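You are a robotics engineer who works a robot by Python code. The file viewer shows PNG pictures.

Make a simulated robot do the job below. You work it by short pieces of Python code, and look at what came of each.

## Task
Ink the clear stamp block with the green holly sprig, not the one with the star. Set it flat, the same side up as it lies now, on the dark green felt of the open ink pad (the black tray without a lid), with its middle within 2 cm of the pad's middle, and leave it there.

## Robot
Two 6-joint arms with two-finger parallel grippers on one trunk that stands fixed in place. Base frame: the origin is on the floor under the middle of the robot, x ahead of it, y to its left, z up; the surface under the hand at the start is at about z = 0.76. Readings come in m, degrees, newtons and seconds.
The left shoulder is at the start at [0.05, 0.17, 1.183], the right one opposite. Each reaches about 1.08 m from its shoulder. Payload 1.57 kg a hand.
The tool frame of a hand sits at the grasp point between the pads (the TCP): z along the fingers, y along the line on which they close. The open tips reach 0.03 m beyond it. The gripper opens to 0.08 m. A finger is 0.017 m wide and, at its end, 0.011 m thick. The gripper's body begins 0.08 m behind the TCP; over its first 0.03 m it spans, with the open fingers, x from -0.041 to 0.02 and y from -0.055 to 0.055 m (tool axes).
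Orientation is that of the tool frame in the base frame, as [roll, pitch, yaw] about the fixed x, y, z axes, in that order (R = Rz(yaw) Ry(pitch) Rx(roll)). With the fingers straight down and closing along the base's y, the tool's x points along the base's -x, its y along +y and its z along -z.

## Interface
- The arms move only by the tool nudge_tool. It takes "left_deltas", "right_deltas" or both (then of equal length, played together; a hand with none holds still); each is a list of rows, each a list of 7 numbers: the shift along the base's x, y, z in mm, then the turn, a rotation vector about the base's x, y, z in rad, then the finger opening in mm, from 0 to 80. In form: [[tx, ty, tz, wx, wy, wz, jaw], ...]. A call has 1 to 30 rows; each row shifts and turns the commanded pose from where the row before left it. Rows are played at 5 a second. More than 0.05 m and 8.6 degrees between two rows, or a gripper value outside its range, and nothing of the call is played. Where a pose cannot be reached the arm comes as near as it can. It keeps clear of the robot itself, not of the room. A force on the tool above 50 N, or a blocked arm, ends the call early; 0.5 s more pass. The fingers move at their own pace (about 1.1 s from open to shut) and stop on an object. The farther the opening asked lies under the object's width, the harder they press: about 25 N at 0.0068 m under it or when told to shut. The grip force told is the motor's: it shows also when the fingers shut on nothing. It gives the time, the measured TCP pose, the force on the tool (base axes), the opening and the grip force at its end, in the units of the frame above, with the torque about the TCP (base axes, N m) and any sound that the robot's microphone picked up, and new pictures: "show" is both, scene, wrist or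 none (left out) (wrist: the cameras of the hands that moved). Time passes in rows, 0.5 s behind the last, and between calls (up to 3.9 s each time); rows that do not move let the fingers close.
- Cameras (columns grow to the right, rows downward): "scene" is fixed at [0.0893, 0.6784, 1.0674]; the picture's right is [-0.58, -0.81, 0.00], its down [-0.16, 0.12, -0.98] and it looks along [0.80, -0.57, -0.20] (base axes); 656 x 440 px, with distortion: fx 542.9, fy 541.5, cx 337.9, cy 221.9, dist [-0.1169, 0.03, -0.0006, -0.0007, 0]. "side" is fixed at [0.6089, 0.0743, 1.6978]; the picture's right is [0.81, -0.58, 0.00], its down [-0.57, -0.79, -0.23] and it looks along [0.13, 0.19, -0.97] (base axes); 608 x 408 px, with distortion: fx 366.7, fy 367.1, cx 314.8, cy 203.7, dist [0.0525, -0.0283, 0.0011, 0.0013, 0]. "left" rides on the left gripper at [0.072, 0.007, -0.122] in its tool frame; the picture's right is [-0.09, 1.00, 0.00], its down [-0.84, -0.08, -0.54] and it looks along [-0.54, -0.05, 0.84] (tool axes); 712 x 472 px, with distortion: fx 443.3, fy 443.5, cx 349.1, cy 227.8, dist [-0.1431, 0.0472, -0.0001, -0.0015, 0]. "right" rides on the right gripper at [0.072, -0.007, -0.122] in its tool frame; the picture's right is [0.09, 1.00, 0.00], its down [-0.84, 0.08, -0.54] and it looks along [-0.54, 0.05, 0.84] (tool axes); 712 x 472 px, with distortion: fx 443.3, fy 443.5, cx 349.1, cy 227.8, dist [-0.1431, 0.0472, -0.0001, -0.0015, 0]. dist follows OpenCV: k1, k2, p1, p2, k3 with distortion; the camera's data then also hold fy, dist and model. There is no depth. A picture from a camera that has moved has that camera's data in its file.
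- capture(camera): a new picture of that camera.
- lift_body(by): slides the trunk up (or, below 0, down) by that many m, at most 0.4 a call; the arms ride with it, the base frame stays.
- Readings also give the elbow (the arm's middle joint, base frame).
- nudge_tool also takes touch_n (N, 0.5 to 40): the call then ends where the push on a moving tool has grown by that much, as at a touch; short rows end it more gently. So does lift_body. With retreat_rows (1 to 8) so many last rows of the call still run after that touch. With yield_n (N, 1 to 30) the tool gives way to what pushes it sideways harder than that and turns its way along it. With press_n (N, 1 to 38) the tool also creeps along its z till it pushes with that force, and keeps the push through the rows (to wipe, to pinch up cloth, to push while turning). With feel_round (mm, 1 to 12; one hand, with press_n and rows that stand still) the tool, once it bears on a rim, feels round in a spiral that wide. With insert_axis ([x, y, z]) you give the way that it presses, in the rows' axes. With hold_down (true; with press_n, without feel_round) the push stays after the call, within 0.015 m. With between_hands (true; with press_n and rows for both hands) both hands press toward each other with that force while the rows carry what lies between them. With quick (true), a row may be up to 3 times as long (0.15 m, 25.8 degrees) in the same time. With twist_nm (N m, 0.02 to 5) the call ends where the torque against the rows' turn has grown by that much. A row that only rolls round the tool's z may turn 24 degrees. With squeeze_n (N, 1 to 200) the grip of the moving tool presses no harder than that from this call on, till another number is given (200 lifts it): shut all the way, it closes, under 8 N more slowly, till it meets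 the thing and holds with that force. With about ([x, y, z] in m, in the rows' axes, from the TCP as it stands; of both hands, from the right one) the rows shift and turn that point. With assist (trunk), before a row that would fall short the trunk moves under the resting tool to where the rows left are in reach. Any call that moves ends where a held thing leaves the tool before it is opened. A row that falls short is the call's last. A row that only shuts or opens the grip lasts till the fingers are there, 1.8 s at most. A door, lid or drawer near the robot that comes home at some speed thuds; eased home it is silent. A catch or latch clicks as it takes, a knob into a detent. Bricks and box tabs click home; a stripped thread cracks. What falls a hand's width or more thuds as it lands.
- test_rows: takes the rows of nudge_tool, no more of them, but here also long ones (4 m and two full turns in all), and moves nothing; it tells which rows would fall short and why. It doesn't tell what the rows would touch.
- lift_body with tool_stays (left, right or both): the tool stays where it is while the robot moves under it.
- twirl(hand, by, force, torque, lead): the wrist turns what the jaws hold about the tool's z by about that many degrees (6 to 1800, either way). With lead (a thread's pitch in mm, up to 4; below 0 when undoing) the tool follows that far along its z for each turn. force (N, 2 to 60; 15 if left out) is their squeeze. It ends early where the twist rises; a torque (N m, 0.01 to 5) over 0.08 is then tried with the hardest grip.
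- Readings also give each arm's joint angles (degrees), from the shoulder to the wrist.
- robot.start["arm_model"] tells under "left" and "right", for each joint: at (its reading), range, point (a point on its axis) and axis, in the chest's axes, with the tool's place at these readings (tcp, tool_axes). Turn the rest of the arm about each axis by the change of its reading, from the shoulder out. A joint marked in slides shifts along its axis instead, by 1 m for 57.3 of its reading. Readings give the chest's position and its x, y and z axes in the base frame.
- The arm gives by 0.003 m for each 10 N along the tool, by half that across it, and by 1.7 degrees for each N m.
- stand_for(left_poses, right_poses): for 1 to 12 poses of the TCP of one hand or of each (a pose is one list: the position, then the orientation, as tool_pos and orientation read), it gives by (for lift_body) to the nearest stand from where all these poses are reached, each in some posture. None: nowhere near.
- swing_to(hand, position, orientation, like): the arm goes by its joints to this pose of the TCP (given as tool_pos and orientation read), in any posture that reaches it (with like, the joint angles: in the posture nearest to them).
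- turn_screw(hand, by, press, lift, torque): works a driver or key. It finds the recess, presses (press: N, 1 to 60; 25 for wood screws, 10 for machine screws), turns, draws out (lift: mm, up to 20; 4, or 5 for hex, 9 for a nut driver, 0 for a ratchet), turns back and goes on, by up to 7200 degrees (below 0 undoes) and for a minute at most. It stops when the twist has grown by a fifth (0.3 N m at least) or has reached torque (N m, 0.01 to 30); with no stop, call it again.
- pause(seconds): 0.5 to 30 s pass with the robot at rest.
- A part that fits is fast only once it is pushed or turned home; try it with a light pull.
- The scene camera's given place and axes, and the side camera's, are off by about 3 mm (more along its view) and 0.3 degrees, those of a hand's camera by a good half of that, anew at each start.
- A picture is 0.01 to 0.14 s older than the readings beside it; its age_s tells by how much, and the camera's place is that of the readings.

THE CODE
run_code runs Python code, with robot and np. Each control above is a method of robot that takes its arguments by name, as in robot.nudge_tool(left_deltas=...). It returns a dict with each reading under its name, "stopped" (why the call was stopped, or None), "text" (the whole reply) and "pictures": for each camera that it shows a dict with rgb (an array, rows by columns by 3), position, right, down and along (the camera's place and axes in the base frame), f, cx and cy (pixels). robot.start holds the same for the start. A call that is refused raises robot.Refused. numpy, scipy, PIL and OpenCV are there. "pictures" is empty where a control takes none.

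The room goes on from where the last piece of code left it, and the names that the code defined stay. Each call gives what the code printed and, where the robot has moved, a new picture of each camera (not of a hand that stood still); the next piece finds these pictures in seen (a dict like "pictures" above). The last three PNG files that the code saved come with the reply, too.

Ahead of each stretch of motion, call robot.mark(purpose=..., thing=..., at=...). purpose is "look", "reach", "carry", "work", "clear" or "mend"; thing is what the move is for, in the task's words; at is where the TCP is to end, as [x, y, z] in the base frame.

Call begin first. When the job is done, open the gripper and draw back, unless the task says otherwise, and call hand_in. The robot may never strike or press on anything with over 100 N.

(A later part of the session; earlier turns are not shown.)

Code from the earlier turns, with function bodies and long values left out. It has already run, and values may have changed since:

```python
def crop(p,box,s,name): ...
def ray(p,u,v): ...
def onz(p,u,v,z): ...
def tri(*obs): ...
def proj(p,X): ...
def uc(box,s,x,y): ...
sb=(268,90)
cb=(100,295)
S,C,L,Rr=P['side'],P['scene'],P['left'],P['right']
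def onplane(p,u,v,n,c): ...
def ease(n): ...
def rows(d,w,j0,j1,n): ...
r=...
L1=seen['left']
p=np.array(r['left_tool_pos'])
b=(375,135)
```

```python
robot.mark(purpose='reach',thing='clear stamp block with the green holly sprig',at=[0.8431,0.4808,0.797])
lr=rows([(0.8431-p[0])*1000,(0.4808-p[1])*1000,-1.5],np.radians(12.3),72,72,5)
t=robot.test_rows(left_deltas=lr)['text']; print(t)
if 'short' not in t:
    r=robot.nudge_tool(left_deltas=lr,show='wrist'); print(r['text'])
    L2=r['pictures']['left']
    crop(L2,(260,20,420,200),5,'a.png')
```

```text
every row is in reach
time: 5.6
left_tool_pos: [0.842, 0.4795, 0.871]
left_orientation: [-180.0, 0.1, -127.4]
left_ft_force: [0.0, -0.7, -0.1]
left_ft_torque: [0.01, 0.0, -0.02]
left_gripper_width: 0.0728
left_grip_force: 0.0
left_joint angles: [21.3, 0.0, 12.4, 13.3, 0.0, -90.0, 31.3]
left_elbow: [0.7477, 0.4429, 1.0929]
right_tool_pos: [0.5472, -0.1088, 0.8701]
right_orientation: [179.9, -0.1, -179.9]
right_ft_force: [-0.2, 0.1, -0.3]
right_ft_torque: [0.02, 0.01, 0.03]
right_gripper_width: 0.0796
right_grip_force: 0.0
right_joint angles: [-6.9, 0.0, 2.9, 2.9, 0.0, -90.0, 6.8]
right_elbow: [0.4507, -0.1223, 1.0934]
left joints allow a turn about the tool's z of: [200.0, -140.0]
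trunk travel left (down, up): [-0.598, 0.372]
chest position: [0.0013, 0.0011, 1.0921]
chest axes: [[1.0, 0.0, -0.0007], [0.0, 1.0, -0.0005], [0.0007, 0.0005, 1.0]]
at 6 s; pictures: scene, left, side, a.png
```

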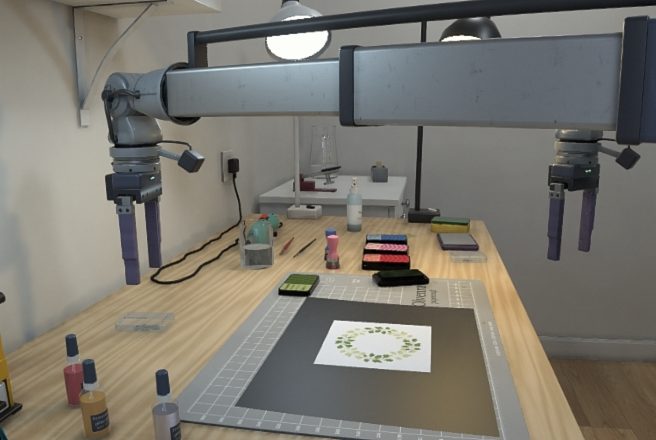

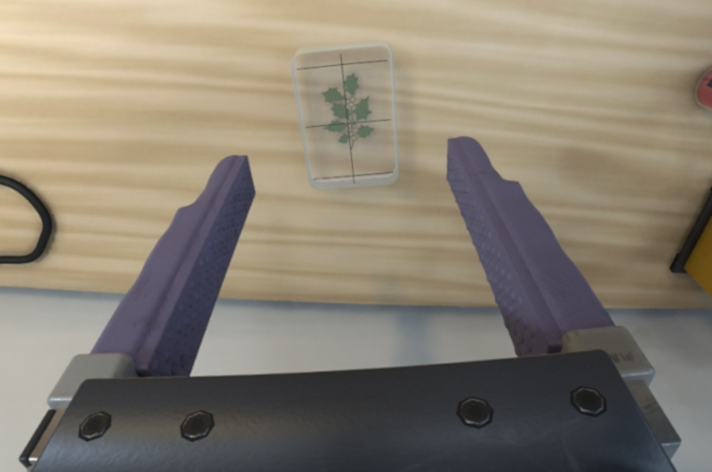

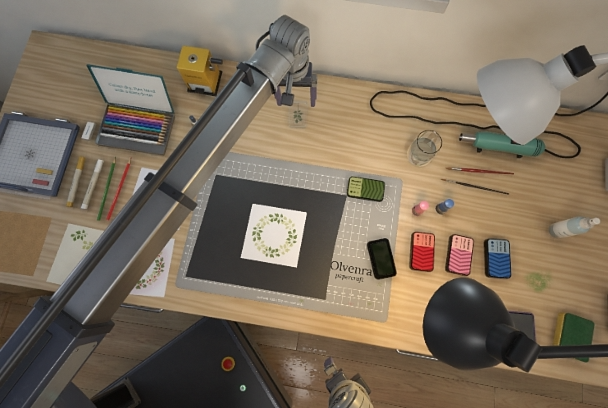

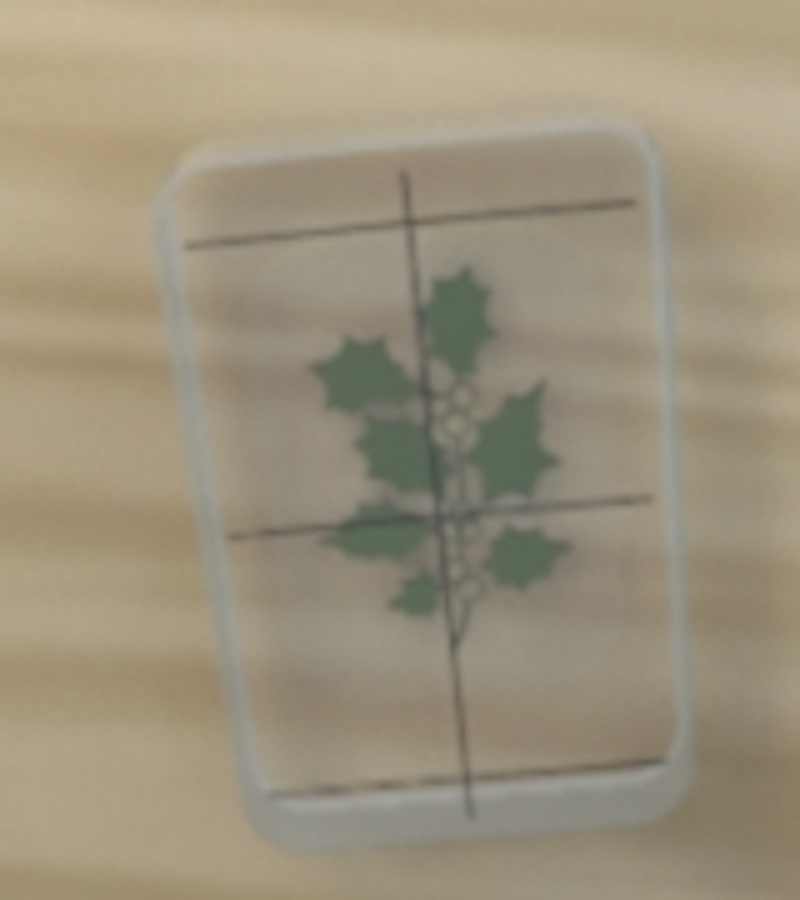

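```python
b2=(260,20)
print(tri((L1,*uc(b,7,505,543)),(L2,*uc(b2,5,441,517))))
print(tri((L1,*uc(b,7,421,170)),(L2,*uc(b2,5,404,171))))
print('leaf tips',tri((L1,*uc(b,7,297,368)),(L2,*uc(b2,5,307,368))),tri((L1,*uc(b,7,335,560)),(L2,*uc(b2,5,319,540))))
A,B,M=[onz(L2,*uc(b2,5,*q),0.779) for q in [(404,171),(472,820),(441,517)]]
print(M,np.degrees(np.arctan2(*(B-A)[1::-1])))
print('width',np.linalg.norm(onz(L2,*uc(b2,5,200,540),0.779)-onz(L2,*uc(b2,5,682,496),0.779)))
C2=seen['scene']
print('tips in scene, predicted',proj(C2,np.array([[0.842-0.0418*np.sin(.918),0.4795+0.0418*np.cos(.918),0.841],[0.842+0.0418*np.sin(.918),0.4795-0.0418*np.cos(.918),0.841]])))
crop(C2,(100,240,200,345),8,'a.png')
```

```text
(array([0.844 , 0.482 , 0.7765]), [8.009830285352006e-05, 8.009830285343358e-05])
(array([0.823 , 0.4545, 0.7769]), [0.0002249933923959367, 0.00022499339239616557])
leaf tips (array([0.8465, 0.4643, 0.7616]), [0.00025482940480724635, 0.0002548294048071484]) (array([0.8586, 0.4785, 0.7629]), [0.00021018035133397805, 0.000210180351333713])
[0.8434 0.4814 0.779 ] 52.814089498597475
width 0.04865088863770013
tips in scene, predicted [[130.9818 285.7789]
 [153.1438 268.429 ]]
at 6 s; pictures: a.png
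```

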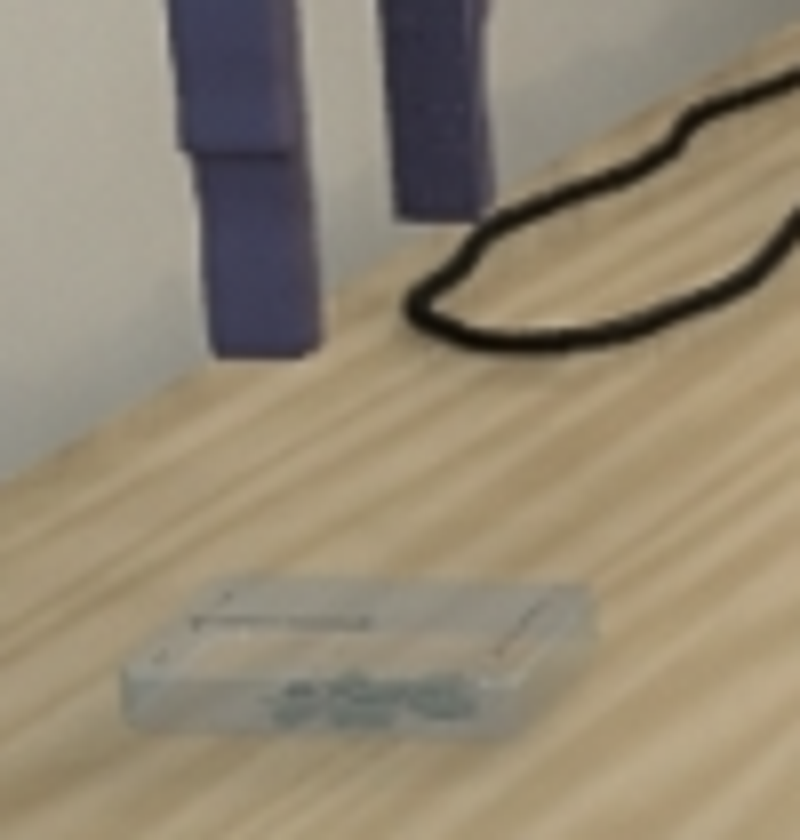

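```python
robot.mark(purpose='reach',thing='clear stamp block with the green holly sprig',at=[0.842,0.4795,0.795])
r=robot.lift_body(by=-0.076); print(r['text'])
if not r['stopped'] and abs(r['left_ft_force'][2])<4:
    r=robot.nudge_tool(left_deltas=[[0,0,0,0,0,0,38]],squeeze_n=20,show='both'); print(r['text'])
    L3=r['pictures']['left']; C3=r['pictures']['scene']
    crop(C3,(95,270,195,350),8,'a.png'); crop(L3,(230,60,470,290),4,'b.png')
```

```text
time: 7.1
left_tool_pos: [0.8415, 0.479, 0.7951]
left_orientation: [-180.0, 0.0, -127.5]
left_ft_force: [0.2, 0.0, -0.1]
left_ft_torque: [-0.01, -0.01, 0.02]
left_gripper_width: 0.0728
left_grip_force: 0.0
left_joint angles: [21.3, 0.0, 12.4, 13.3, 0.0, -89.9, 31.2]
left_elbow: [0.7468, 0.442, 1.0139]
right_tool_pos: [0.5464, -0.1099, 0.7961]
right_orientation: [179.9, -0.1, -180.0]
right_ft_force: [0.0, -0.2, 0.0]
right_ft_torque: [-0.02, -0.02, 0.03]
right_gripper_width: 0.0796
right_grip_force: 0.1
right_joint angles: [-6.9, 0.0, 2.9, 2.9, 0.0, -90.0, 6.9]
right_elbow: [0.4483, -0.1212, 1.0195]
trunk travel left (down, up): [-0.522, 0.448]
chest position: [0.0008, 0.0008, 1.0157]
chest axes: [[1.0, 0.0, -0.0006], [0.0, 1.0, -0.0005], [0.0006, 0.0005, 1.0]]
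time: 8.4
left_tool_pos: [0.8425, 0.4805, 0.7953]
left_orientation: [-179.9, -0.1, -127.4]
left_ft_force: [0.3, -0.3, -0.1]
left_mean force: [-0.09, -0.23, 0.2]
left_ft_torque: [-0.02, 0.0, 0.0]
left_gripper_width: 0.0383
left_grip_force: 0.0
left_joint angles: [21.4, 0.0, 12.5, 13.4, 0.1, -90.1, 31.2]
left_elbow: [0.7472, 0.4436, 1.017]
right_tool_pos: [0.5465, -0.1098, 0.7956]
right_orientation: [179.9, -0.1, -180.0]
right_ft_force: [-0.7, 0.5, 0.0]
right_mean force: [-0.15, -0.04, -0.08]
right_ft_torque: [0.04, 0.05, -0.03]
right_gripper_width: 0.0796
right_grip_force: 0.1
right_joint angles: [-6.9, 0.0, 2.9, 2.9, 0.0, -90.0, 6.9]
right_elbow: [0.4483, -0.1212, 1.0195]
left joints allow a turn about the tool's z of: [200.0, -140.0]
trunk travel left (down, up): [-0.522, 0.448]
chest position: [0.0009, 0.0008, 1.0152]
chest axes: [[1.0, 0.0, -0.0007], [0.0, 1.0, -0.0005], [0.0007, 0.0005, 1.0]]
at 8 s; pictures: scene, right, left, side, a.png, b.png
```

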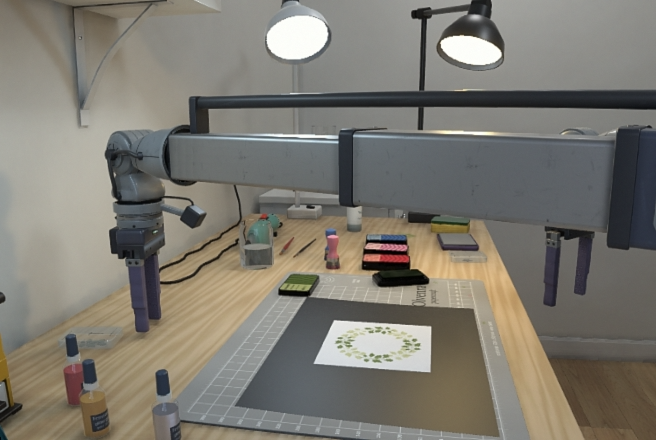

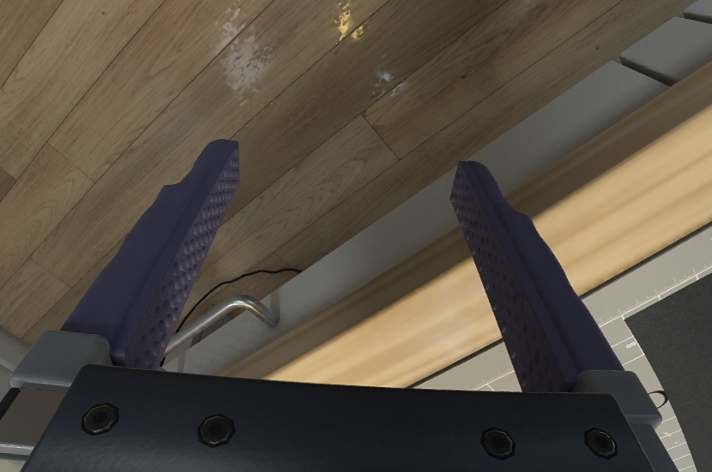

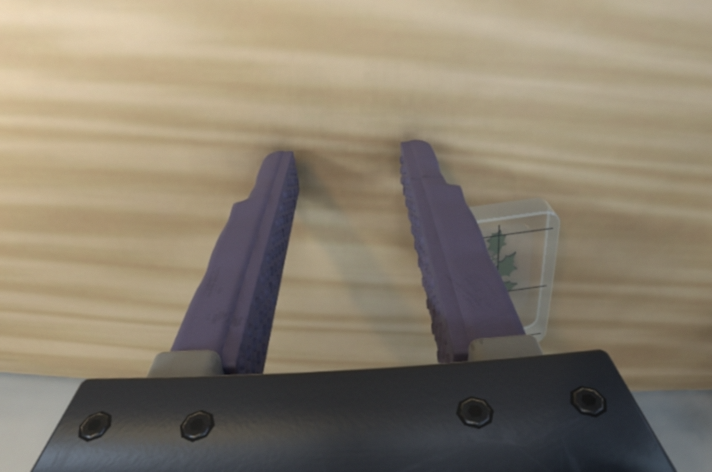

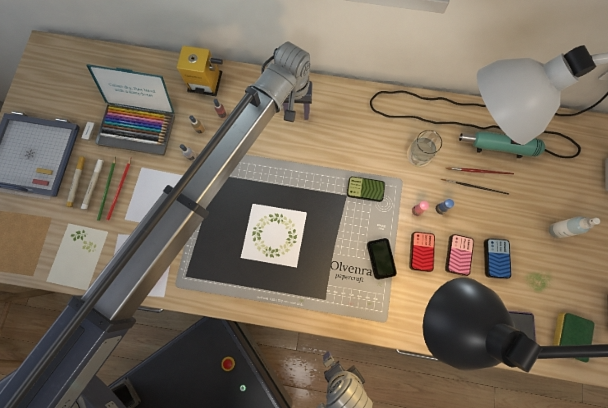

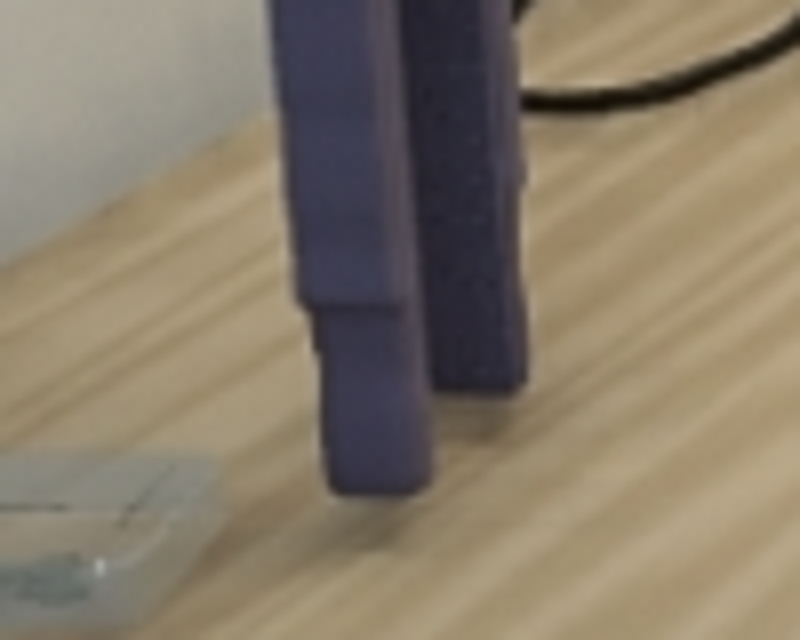

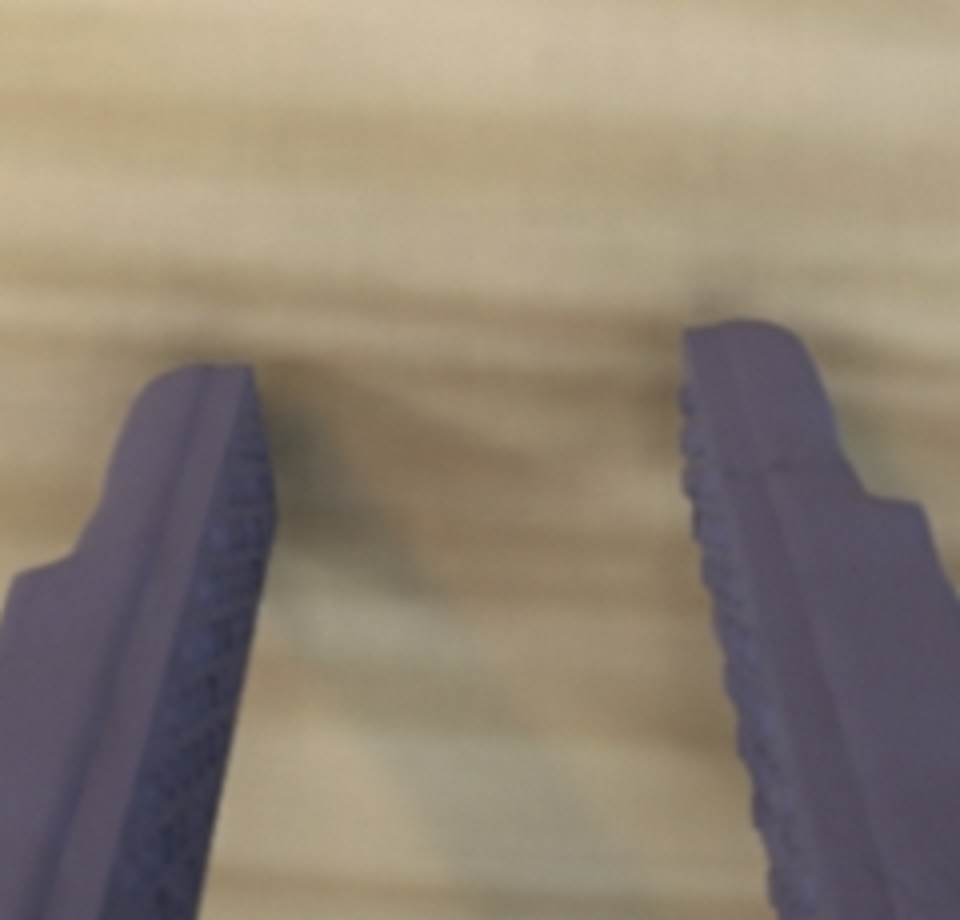

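```python
L4=robot.capture(camera='left')['pictures']['left']
C4=robot.capture(camera='scene')['pictures']['scene']
S4=robot.capture(camera='side')['pictures']['side']
crop(L4,(450,185,580,355),6,'a.png'); crop(C4,(40,300,170,380),8,'b.png'); crop(S4,(160,30,340,170),6,'c.png')
for nm,a,c in [('red',(72,337),(217,103)),('gold',(89,362),(192,119)),('lilac',(162,372),(182,148))]:
    print(nm,tri((C,*a),(S,*c)))
```

```text
red (array([0.6784, 0.6024, 0.8361]), [0.0011359744276699375, 0.0011359744276697487])
gold (array([0.603 , 0.6001, 0.8374]), [0.0007127550249074448, 0.0007127550249071281])
lilac (array([0.5424, 0.5478, 0.8383]), [0.0012947556120679023, 0.001294755612067803])
at 8 s; pictures: a.png, b.png, c.png
```

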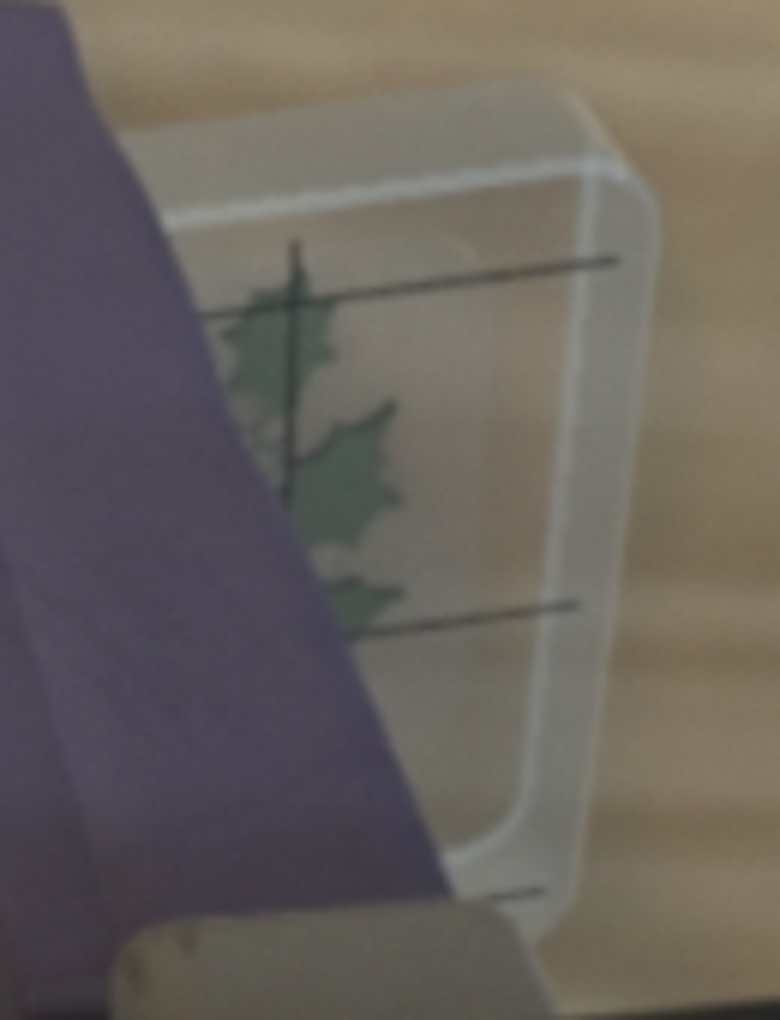

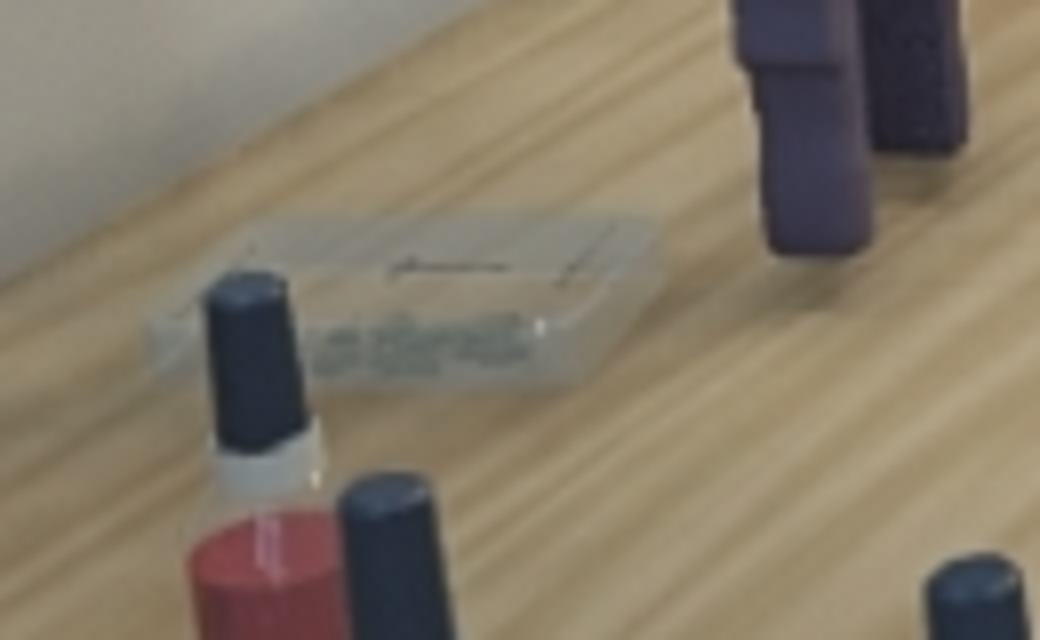

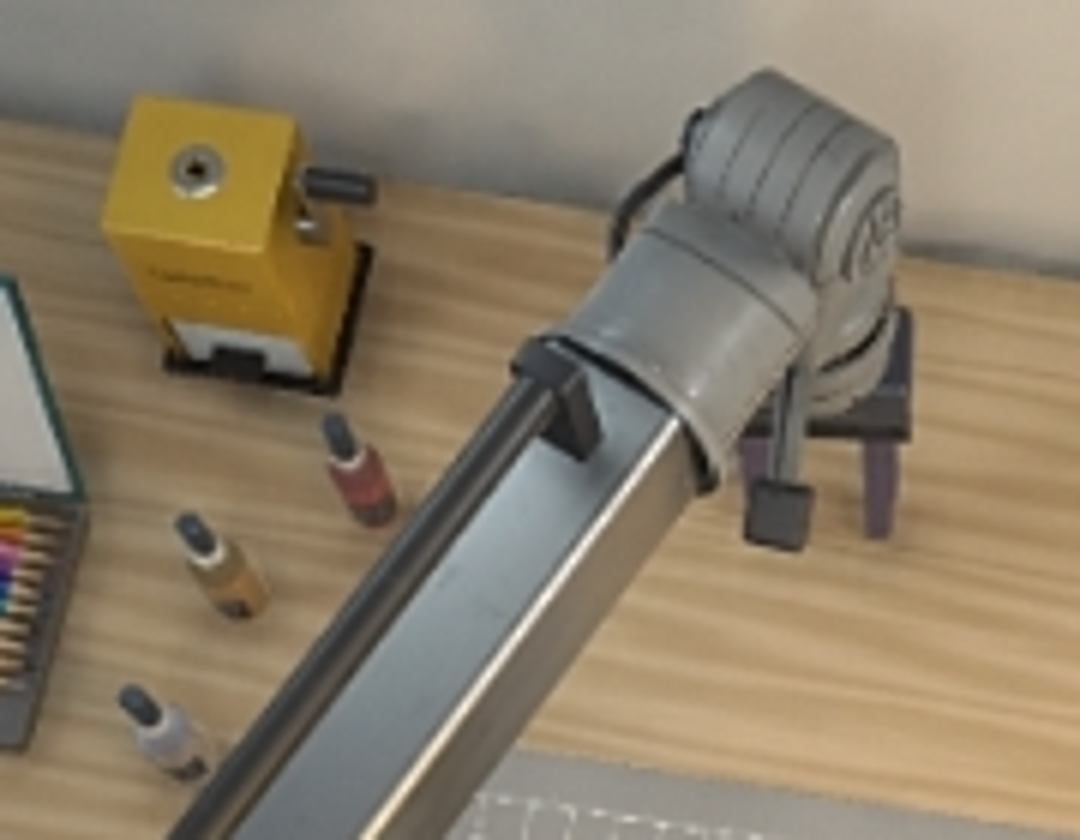

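```python
b4=(450,185); zt=0.777
# block-frame model of the printed lines from the earlier full view
M0=onz(L2,*uc(b2,5,441,517),zt); a0=np.radians(52.8)
def Rz2(a): return np.array([[np.cos(a),-np.sin(a)],[np.sin(a),np.cos(a)]])
mod=np.array([(onz(L2,*uc(b2,5,*q),zt)-M0)[:2]@Rz2(a0) for q in [(404,171),(410,222),(637,202),(654,498),(667,760)]])
obs=np.array([onz(L4,*uc(b4,6,*q),zt)[:2] for q in [(296,239),(294,303),(619,260),(581,604),(546,890)]])
print(mod,obs)
def fit(mod,obs):
    a=mod-mod.mean(0);c=obs-obs.mean(0)
    th=np.arctan2((a[:,0]*c[:,1]-a[:,1]*c[:,0]).sum(),(a*c).sum())
    t=obs.mean(0)-Rz2(th)@mod.mean(0)
    return t,np.degrees(th),np.abs(mod@Rz2(th).T+t-obs).max()
tn,an,e=fit(mod,obs); print(tn,an,e,'radius',np.linalg.norm(tn-[0.05,0.1707]))
print('scene',onz(C4,*uc((40,300),8,405,266),0.779))
p=np.array(r['left_tool_pos'])
for dz in (-3,-2,-1,0,1,2):
    print(dz,robot.test_rows(left_deltas=rows([*((tn-p[:2])*1000),dz],np.radians(an-52.6),38,72,6))['text'][:100])
```

```text
[[-0.0344 -0.0001]
 [-0.0296 -0.    ]
 [-0.0295  0.0216]
 [ 0.      0.0216]
 [ 0.0294  0.0215]] [[0.8115 0.5317]
 [0.8142 0.5358]
 [0.7963 0.5479]
 [0.8125 0.5723]
 [0.8286 0.5967]]
[0.8305 0.5605] 56.613697933596974 0.0001397330066176261 radius 0.8724084318204341
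scene [0.8277 0.5606 0.779 ]
-3 every row is in reach
-2 every row is in reach
-1 every row is in reach
0 every row is in reach
1 every row is in reach
2 left hand would fall short: row 4 (row 4: joint 3 at its end (1 is at the shoulder); short by 0.01 m
at 8 s; pictures: scene, side
```

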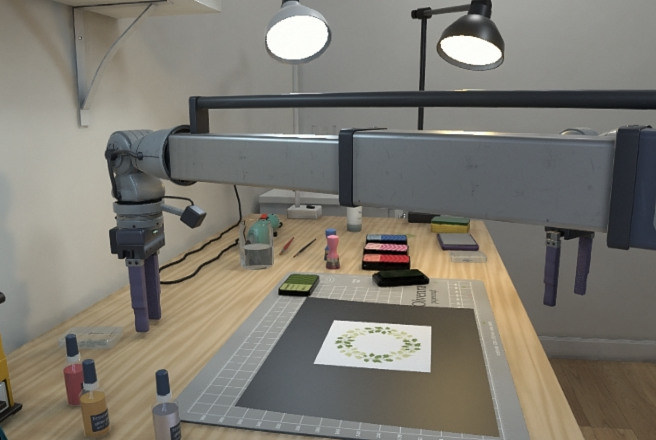

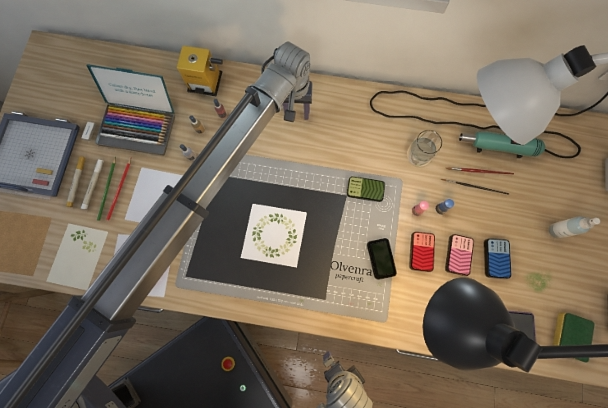

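```python
robot.mark(purpose='mend',thing='clear stamp block with the green holly sprig',at=[0.8305,0.5605,0.7945])
r=robot.lift_body(by=0.03); print(r['left_tool_pos'],r['stopped'])
p=np.array(r['left_tool_pos'])
lr=rows([*((tn-p[:2])*1000),-1.0],np.radians(an-(180+r['left_orientation'][2])),38,72,6)
t=robot.test_rows(left_deltas=lr)['text']; print(t)
if 'short' not in t:
    r=robot.nudge_tool(left_deltas=lr,show='wrist'); print(r['text'])
    L5=r['pictures']['left']
    crop(L5,(260,50,440,250),5,'a.png')
    print((proj(L5,[*tn,zt])-[260,50]+.5)*5-.5)
```

```text
[0.8429, 0.4805, 0.8233] None
every row is in reach
time: 10.7
left_tool_pos: [0.8364, 0.5109, 0.8251]
left_orientation: [-180.0, 0.1, -125.9]
left_ft_force: [-0.6, -0.4, 0.1]
left_ft_torque: [-0.01, 0.02, 0.0]
left_gripper_width: 0.0551
left_grip_force: 0.1
left_joint angles: [23.4, 0.0, 12.6, 13.5, -0.1, -89.8, 30.8]
left_elbow: [0.743, 0.4704, 1.0497]
left hand out of reach, approached as far as the arm can: row 3 (row 3: joint 3 at its end (1 is at the shoulder); short by 0.01 m and 0.0 degrees)
right_tool_pos: [0.5488, -0.1083, 0.8266]
right_orientation: [179.9, -0.1, -180.0]
right_ft_force: [-0.2, -0.2, 0.5]
right_ft_torque: [-0.02, -0.01, 0.01]
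right_gripper_width: 0.0796
right_grip_force: 0.1
right_joint angles: [-6.9, 0.0, 2.9, 2.9, 0.0, -90.0, 6.9]
right_elbow: [0.4502, -0.1225, 1.0449]
left joints allow a turn about the tool's z of: [200.0, -140.0]
trunk travel left (down, up): [-0.552, 0.418]
chest position: [0.0016, 0.0007, 1.0461]
chest axes: [[1.0, -0.0001, -0.0006], [0.0001, 1.0, -0.0005], [0.0006, 0.0005, 1.0]]
[[857.3977 850.4911]]
at 11 s; pictures: scene, right, left, side, a.png
```

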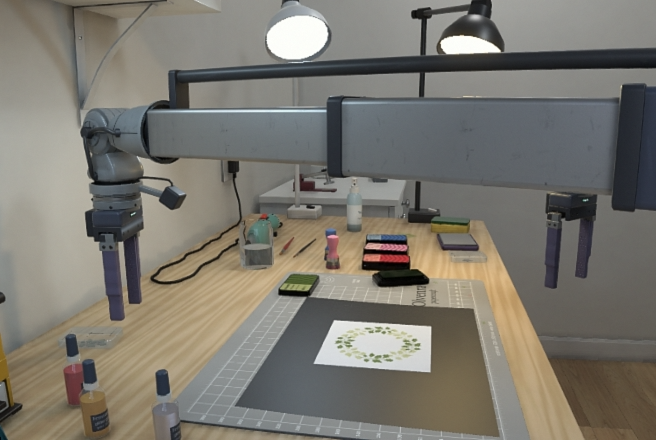

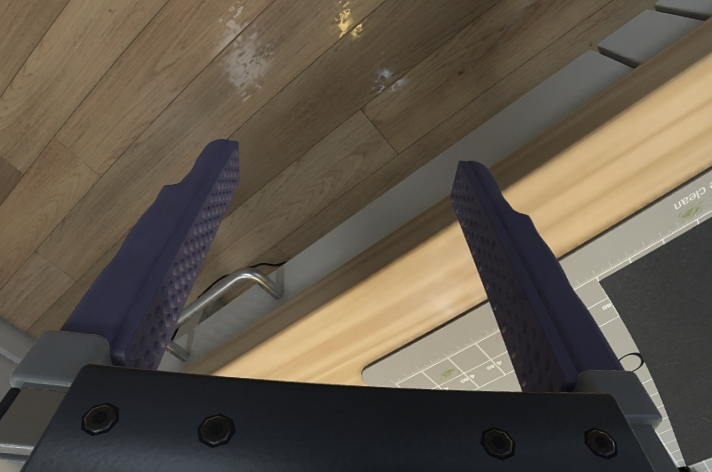

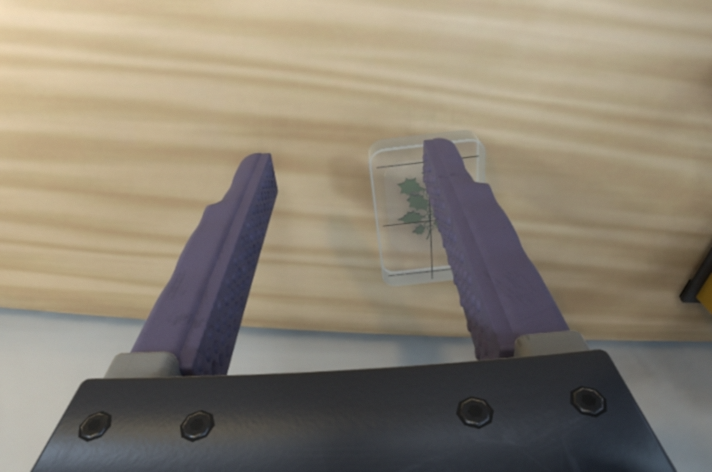

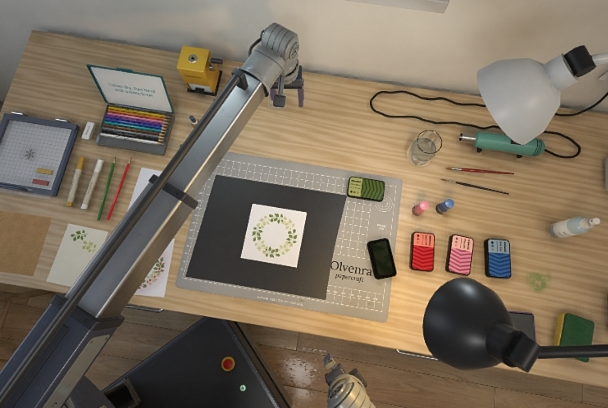

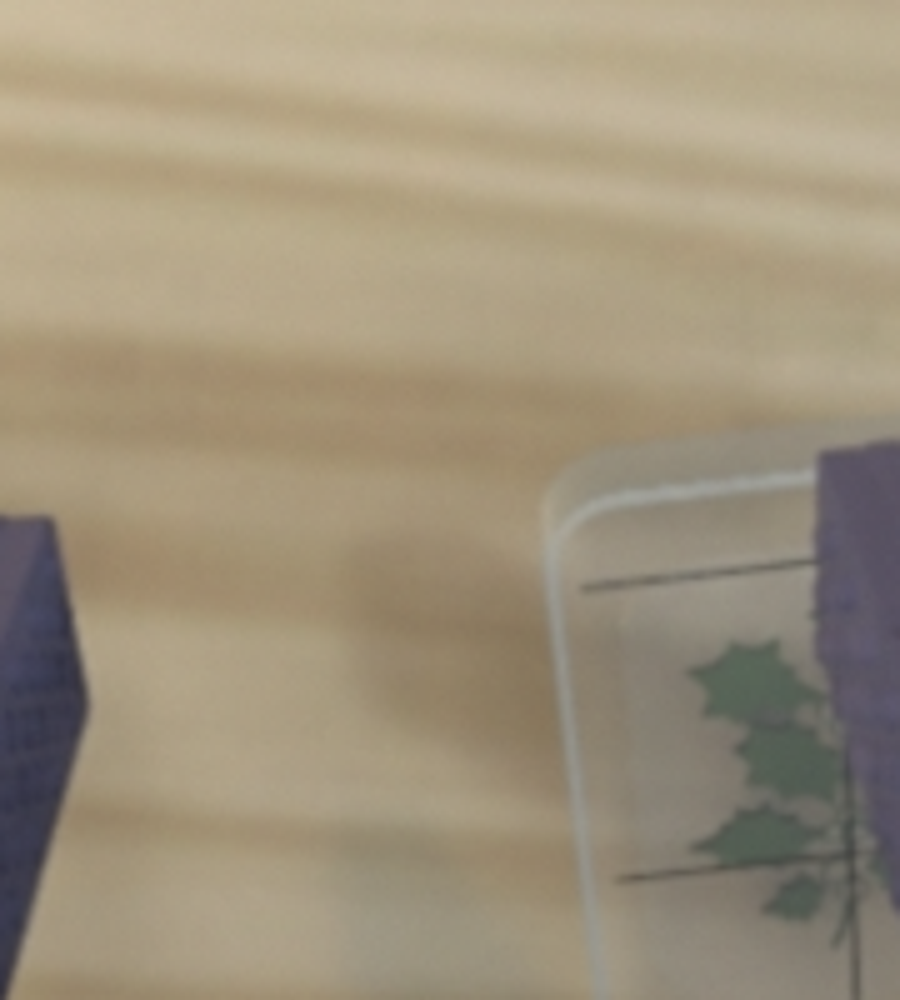

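```python
def centred(lr):
    ok=[]
    for dz in np.arange(-6,6.1,0.5):
        q=[list(x) for x in lr]; q[0][2]+=float(dz)
        if 'short' not in robot.test_rows(left_deltas=q)['text']: ok.append(float(dz))
    print('band',ok)
    if not ok: return None
    q=[list(x) for x in lr]; q[0][2]+=(ok[0]+ok[-1])/2
    return q
print(onz(L5,*uc((260,50),5,851,855),zt))
p=np.array(r['left_tool_pos'])
lr=centred(rows([*((tn-p[:2])*1000),0],np.radians(an-(180+r['left_orientation'][2])),62,72,5))
if lr:
    robot.mark(purpose='mend',thing='clear stamp block with the green holly sprig',at=[0.8305,0.5605,0.7945])
    r=robot.nudge_tool(left_deltas=lr,show='wrist'); print(r['text'])
    L5=r['pictures']['left']
    crop(L5,(260,50,440,250),5,'a.png')
    print((proj(L5,[*tn,zt])-[260,50]+.5)*5-.5)
```

```text
[0.8312 0.5605 0.777 ]
band [-3.5, -3.0, -2.5, -2.0, -1.5, -1.0]
time: 12.1
left_tool_pos: [0.8314, 0.5591, 0.8252]
left_orientation: [179.9, -0.2, -123.6]
left_ft_force: [0.3, 0.1, 0.3]
left_ft_torque: [-0.04, -0.01, 0.01]
left_gripper_width: 0.072
left_grip_force: 0.1
left_joint angles: [26.5, 0.0, 13.4, 13.6, 0.0, -90.1, 29.9]
left_elbow: [0.739, 0.5121, 1.0467]
right_tool_pos: [0.5488, -0.1082, 0.8266]
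right_orientation: [179.9, -0.1, -180.0]
right_ft_force: [-0.1, 0.4, 1.0]
right_ft_torque: [0.01, 0.02, 0.01]
right_gripper_width: 0.0796
right_grip_force: 0.0
right_joint angles: [-6.9, 0.0, 2.9, 2.9, 0.0, -90.0, 6.9]
right_elbow: [0.4502, -0.1225, 1.0449]
left joints allow a turn about the tool's z of: [0.0, 0.0]
trunk travel left (down, up): [-0.552, 0.418]
chest position: [0.0016, 0.0009, 1.0461]
chest axes: [[1.0, -0.0001, -0.0007], [0.0001, 1.0, -0.0006], [0.0007, 0.0006, 1.0]]
[[453.6971 535.3767]]
at 12 s; pictures: scene, left, side, a.png
```

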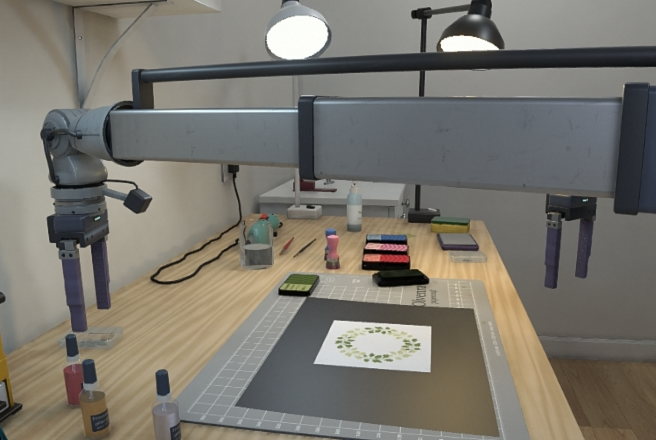

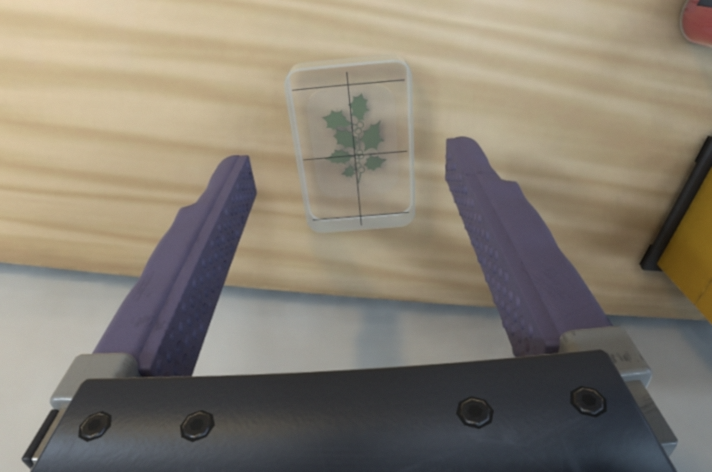

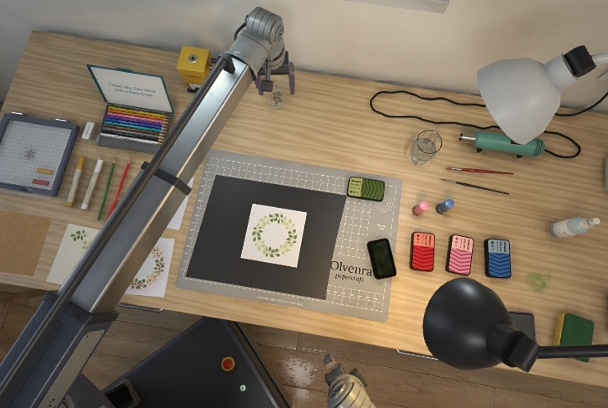

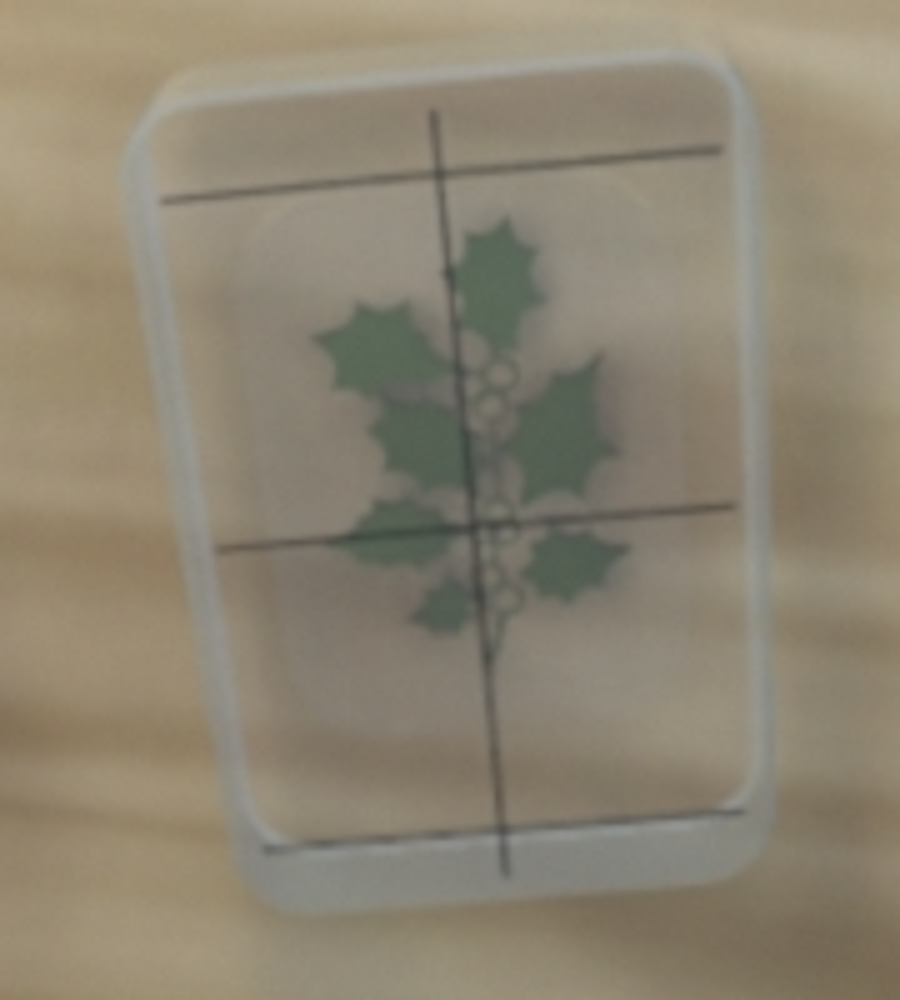

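```python
robot.mark(purpose='reach',thing='clear stamp block with the green holly sprig',at=[0.8314,0.5591,0.7945])
r=robot.lift_body(by=-0.031); print(r['left_tool_pos'],r['left_ft_force'],r['stopped'])
```

```text
[0.8326, 0.5592, 0.7945] [-0.2, 0.8, -0.6] None
at 13 s; pictures: scene, right, left, side
```

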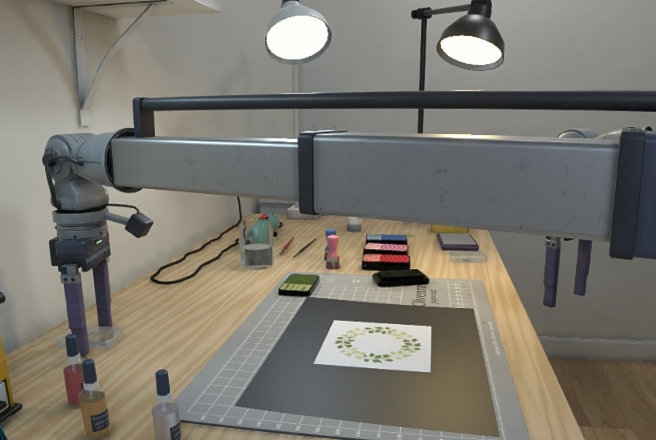

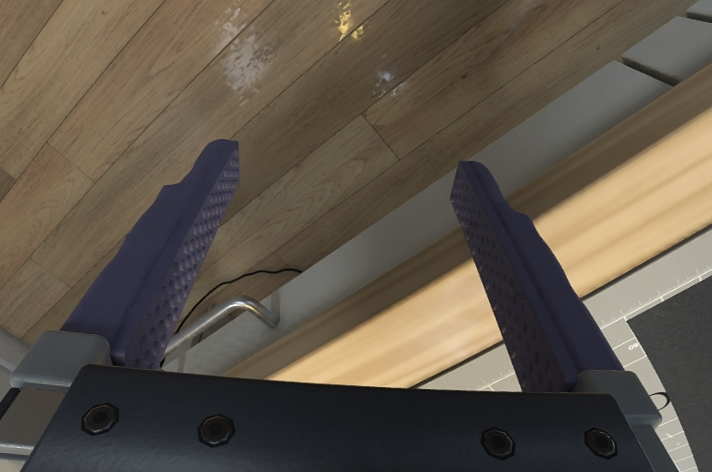

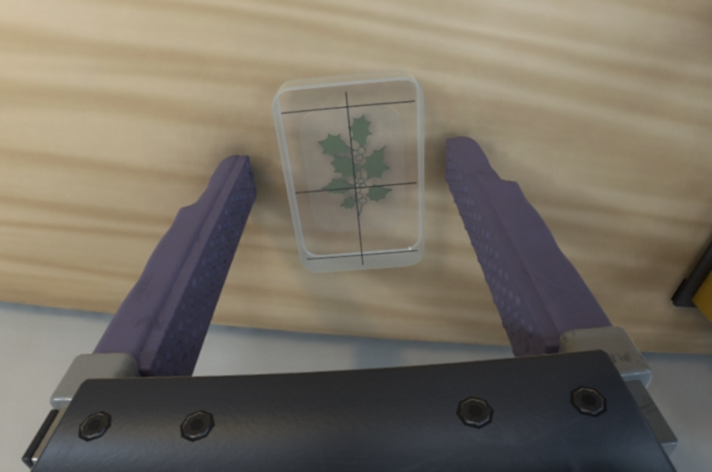

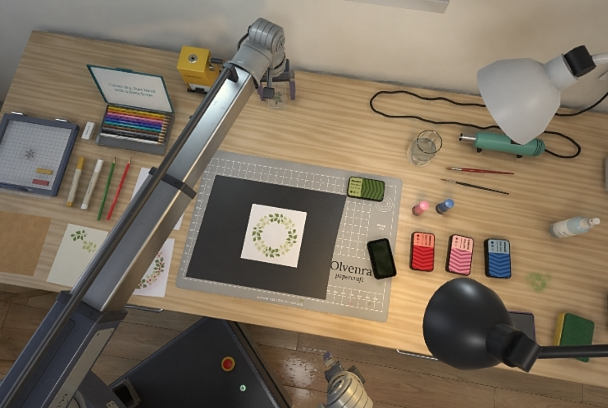

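```python
r=robot.nudge_tool(left_deltas=[[0,0,0,0,0,0,38]],squeeze_n=20,show='wrist'); print(r['text'])
L6=r['pictures']['left']; zg=r['left_tool_pos'][2]
if r['left_gripper_width']>0.043 and r['left_grip_force']>8:
    robot.mark(purpose='carry',thing='clear stamp block with the green holly sprig',at=[0.788,0.040,0.814])
    r=robot.lift_body(by=0.05); print(r['text'])
    L7=robot.capture(camera='left')['pictures']['left']
    crop(L6,(250,60,450,290),4,'a.png'); crop(L7,(250,60,450,290),4,'b.png')
    crop(robot.capture(camera='scene')['pictures']['scene'],(35,260,155,350),8,'c.png')
```

```text
time: 14.6
left_tool_pos: [0.8322, 0.5594, 0.7945]
left_orientation: [179.9, -0.1, -123.6]
left_ft_force: [0.9, 0.8, 1.5]
left_mean force: [0.03, 0.09, 0.16]
left_ft_torque: [0.01, 0.01, -0.02]
left_gripper_width: 0.0491
left_grip_force: 19.0
left_joint angles: [26.5, 0.0, 13.5, 13.6, -0.1, -90.1, 29.9]
left_elbow: [0.7434, 0.5161, 1.0167]
right_tool_pos: [0.5478, -0.1094, 0.7944]
right_orientation: [179.9, -0.1, -180.0]
right_ft_force: [-0.2, 0.0, 0.1]
right_mean force: [-0.19, 0.08, 0.18]
right_ft_torque: [-0.01, 0.01, 0.03]
right_gripper_width: 0.0796
right_grip_force: 0.0
right_joint angles: [-6.8, 0.0, 2.9, 2.9, 0.0, -90.0, 6.8]
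right_elbow: [0.4481, -0.1198, 1.016]
left joints allow a turn about the tool's z of: [200.0, -140.0]
trunk travel left (down, up): [-0.521, 0.449]
chest position: [0.0011, 0.0006, 1.0148]
chest axes: [[1.0, 0.0, -0.0007], [0.0, 1.0, -0.0006], [0.0007, 0.0006, 1.0]]
time: 15.8
left_tool_pos: [0.8318, 0.5601, 0.8435]
left_orientation: [179.9, -0.1, -123.6]
left_ft_force: [0.5, 1.0, -1.5]
left_ft_torque: [0.01, 0.0, -0.01]
left_gripper_width: 0.0491
left_grip_force: 18.1
left_joint angles: [26.5, 0.0, 13.5, 13.6, 0.0, -90.1, 29.9]
left_elbow: [0.7433, 0.5128, 1.0667]
right_tool_pos: [0.5471, -0.1107, 0.844]
right_orientation: [-180.0, -0.1, -180.0]
right_ft_force: [0.2, 0.3, 0.1]
right_ft_torque: [-0.01, -0.02, -0.01]
right_gripper_width: 0.0796
right_grip_force: 0.1
right_joint angles: [-6.9, 0.0, 2.9, 2.9, 0.0, -90.0, 6.8]
right_elbow: [0.4474, -0.1268, 1.0632]
trunk travel left (down, up): [-0.571, 0.399]
chest position: [0.0015, 0.001, 1.0639]
chest axes: [[1.0, 0.0, -0.0008], [0.0, 1.0, -0.0007], [0.0008, 0.0007, 1.0]]
at 16 s; pictures: scene, right, left, side, a.png, b.png, c.png
```

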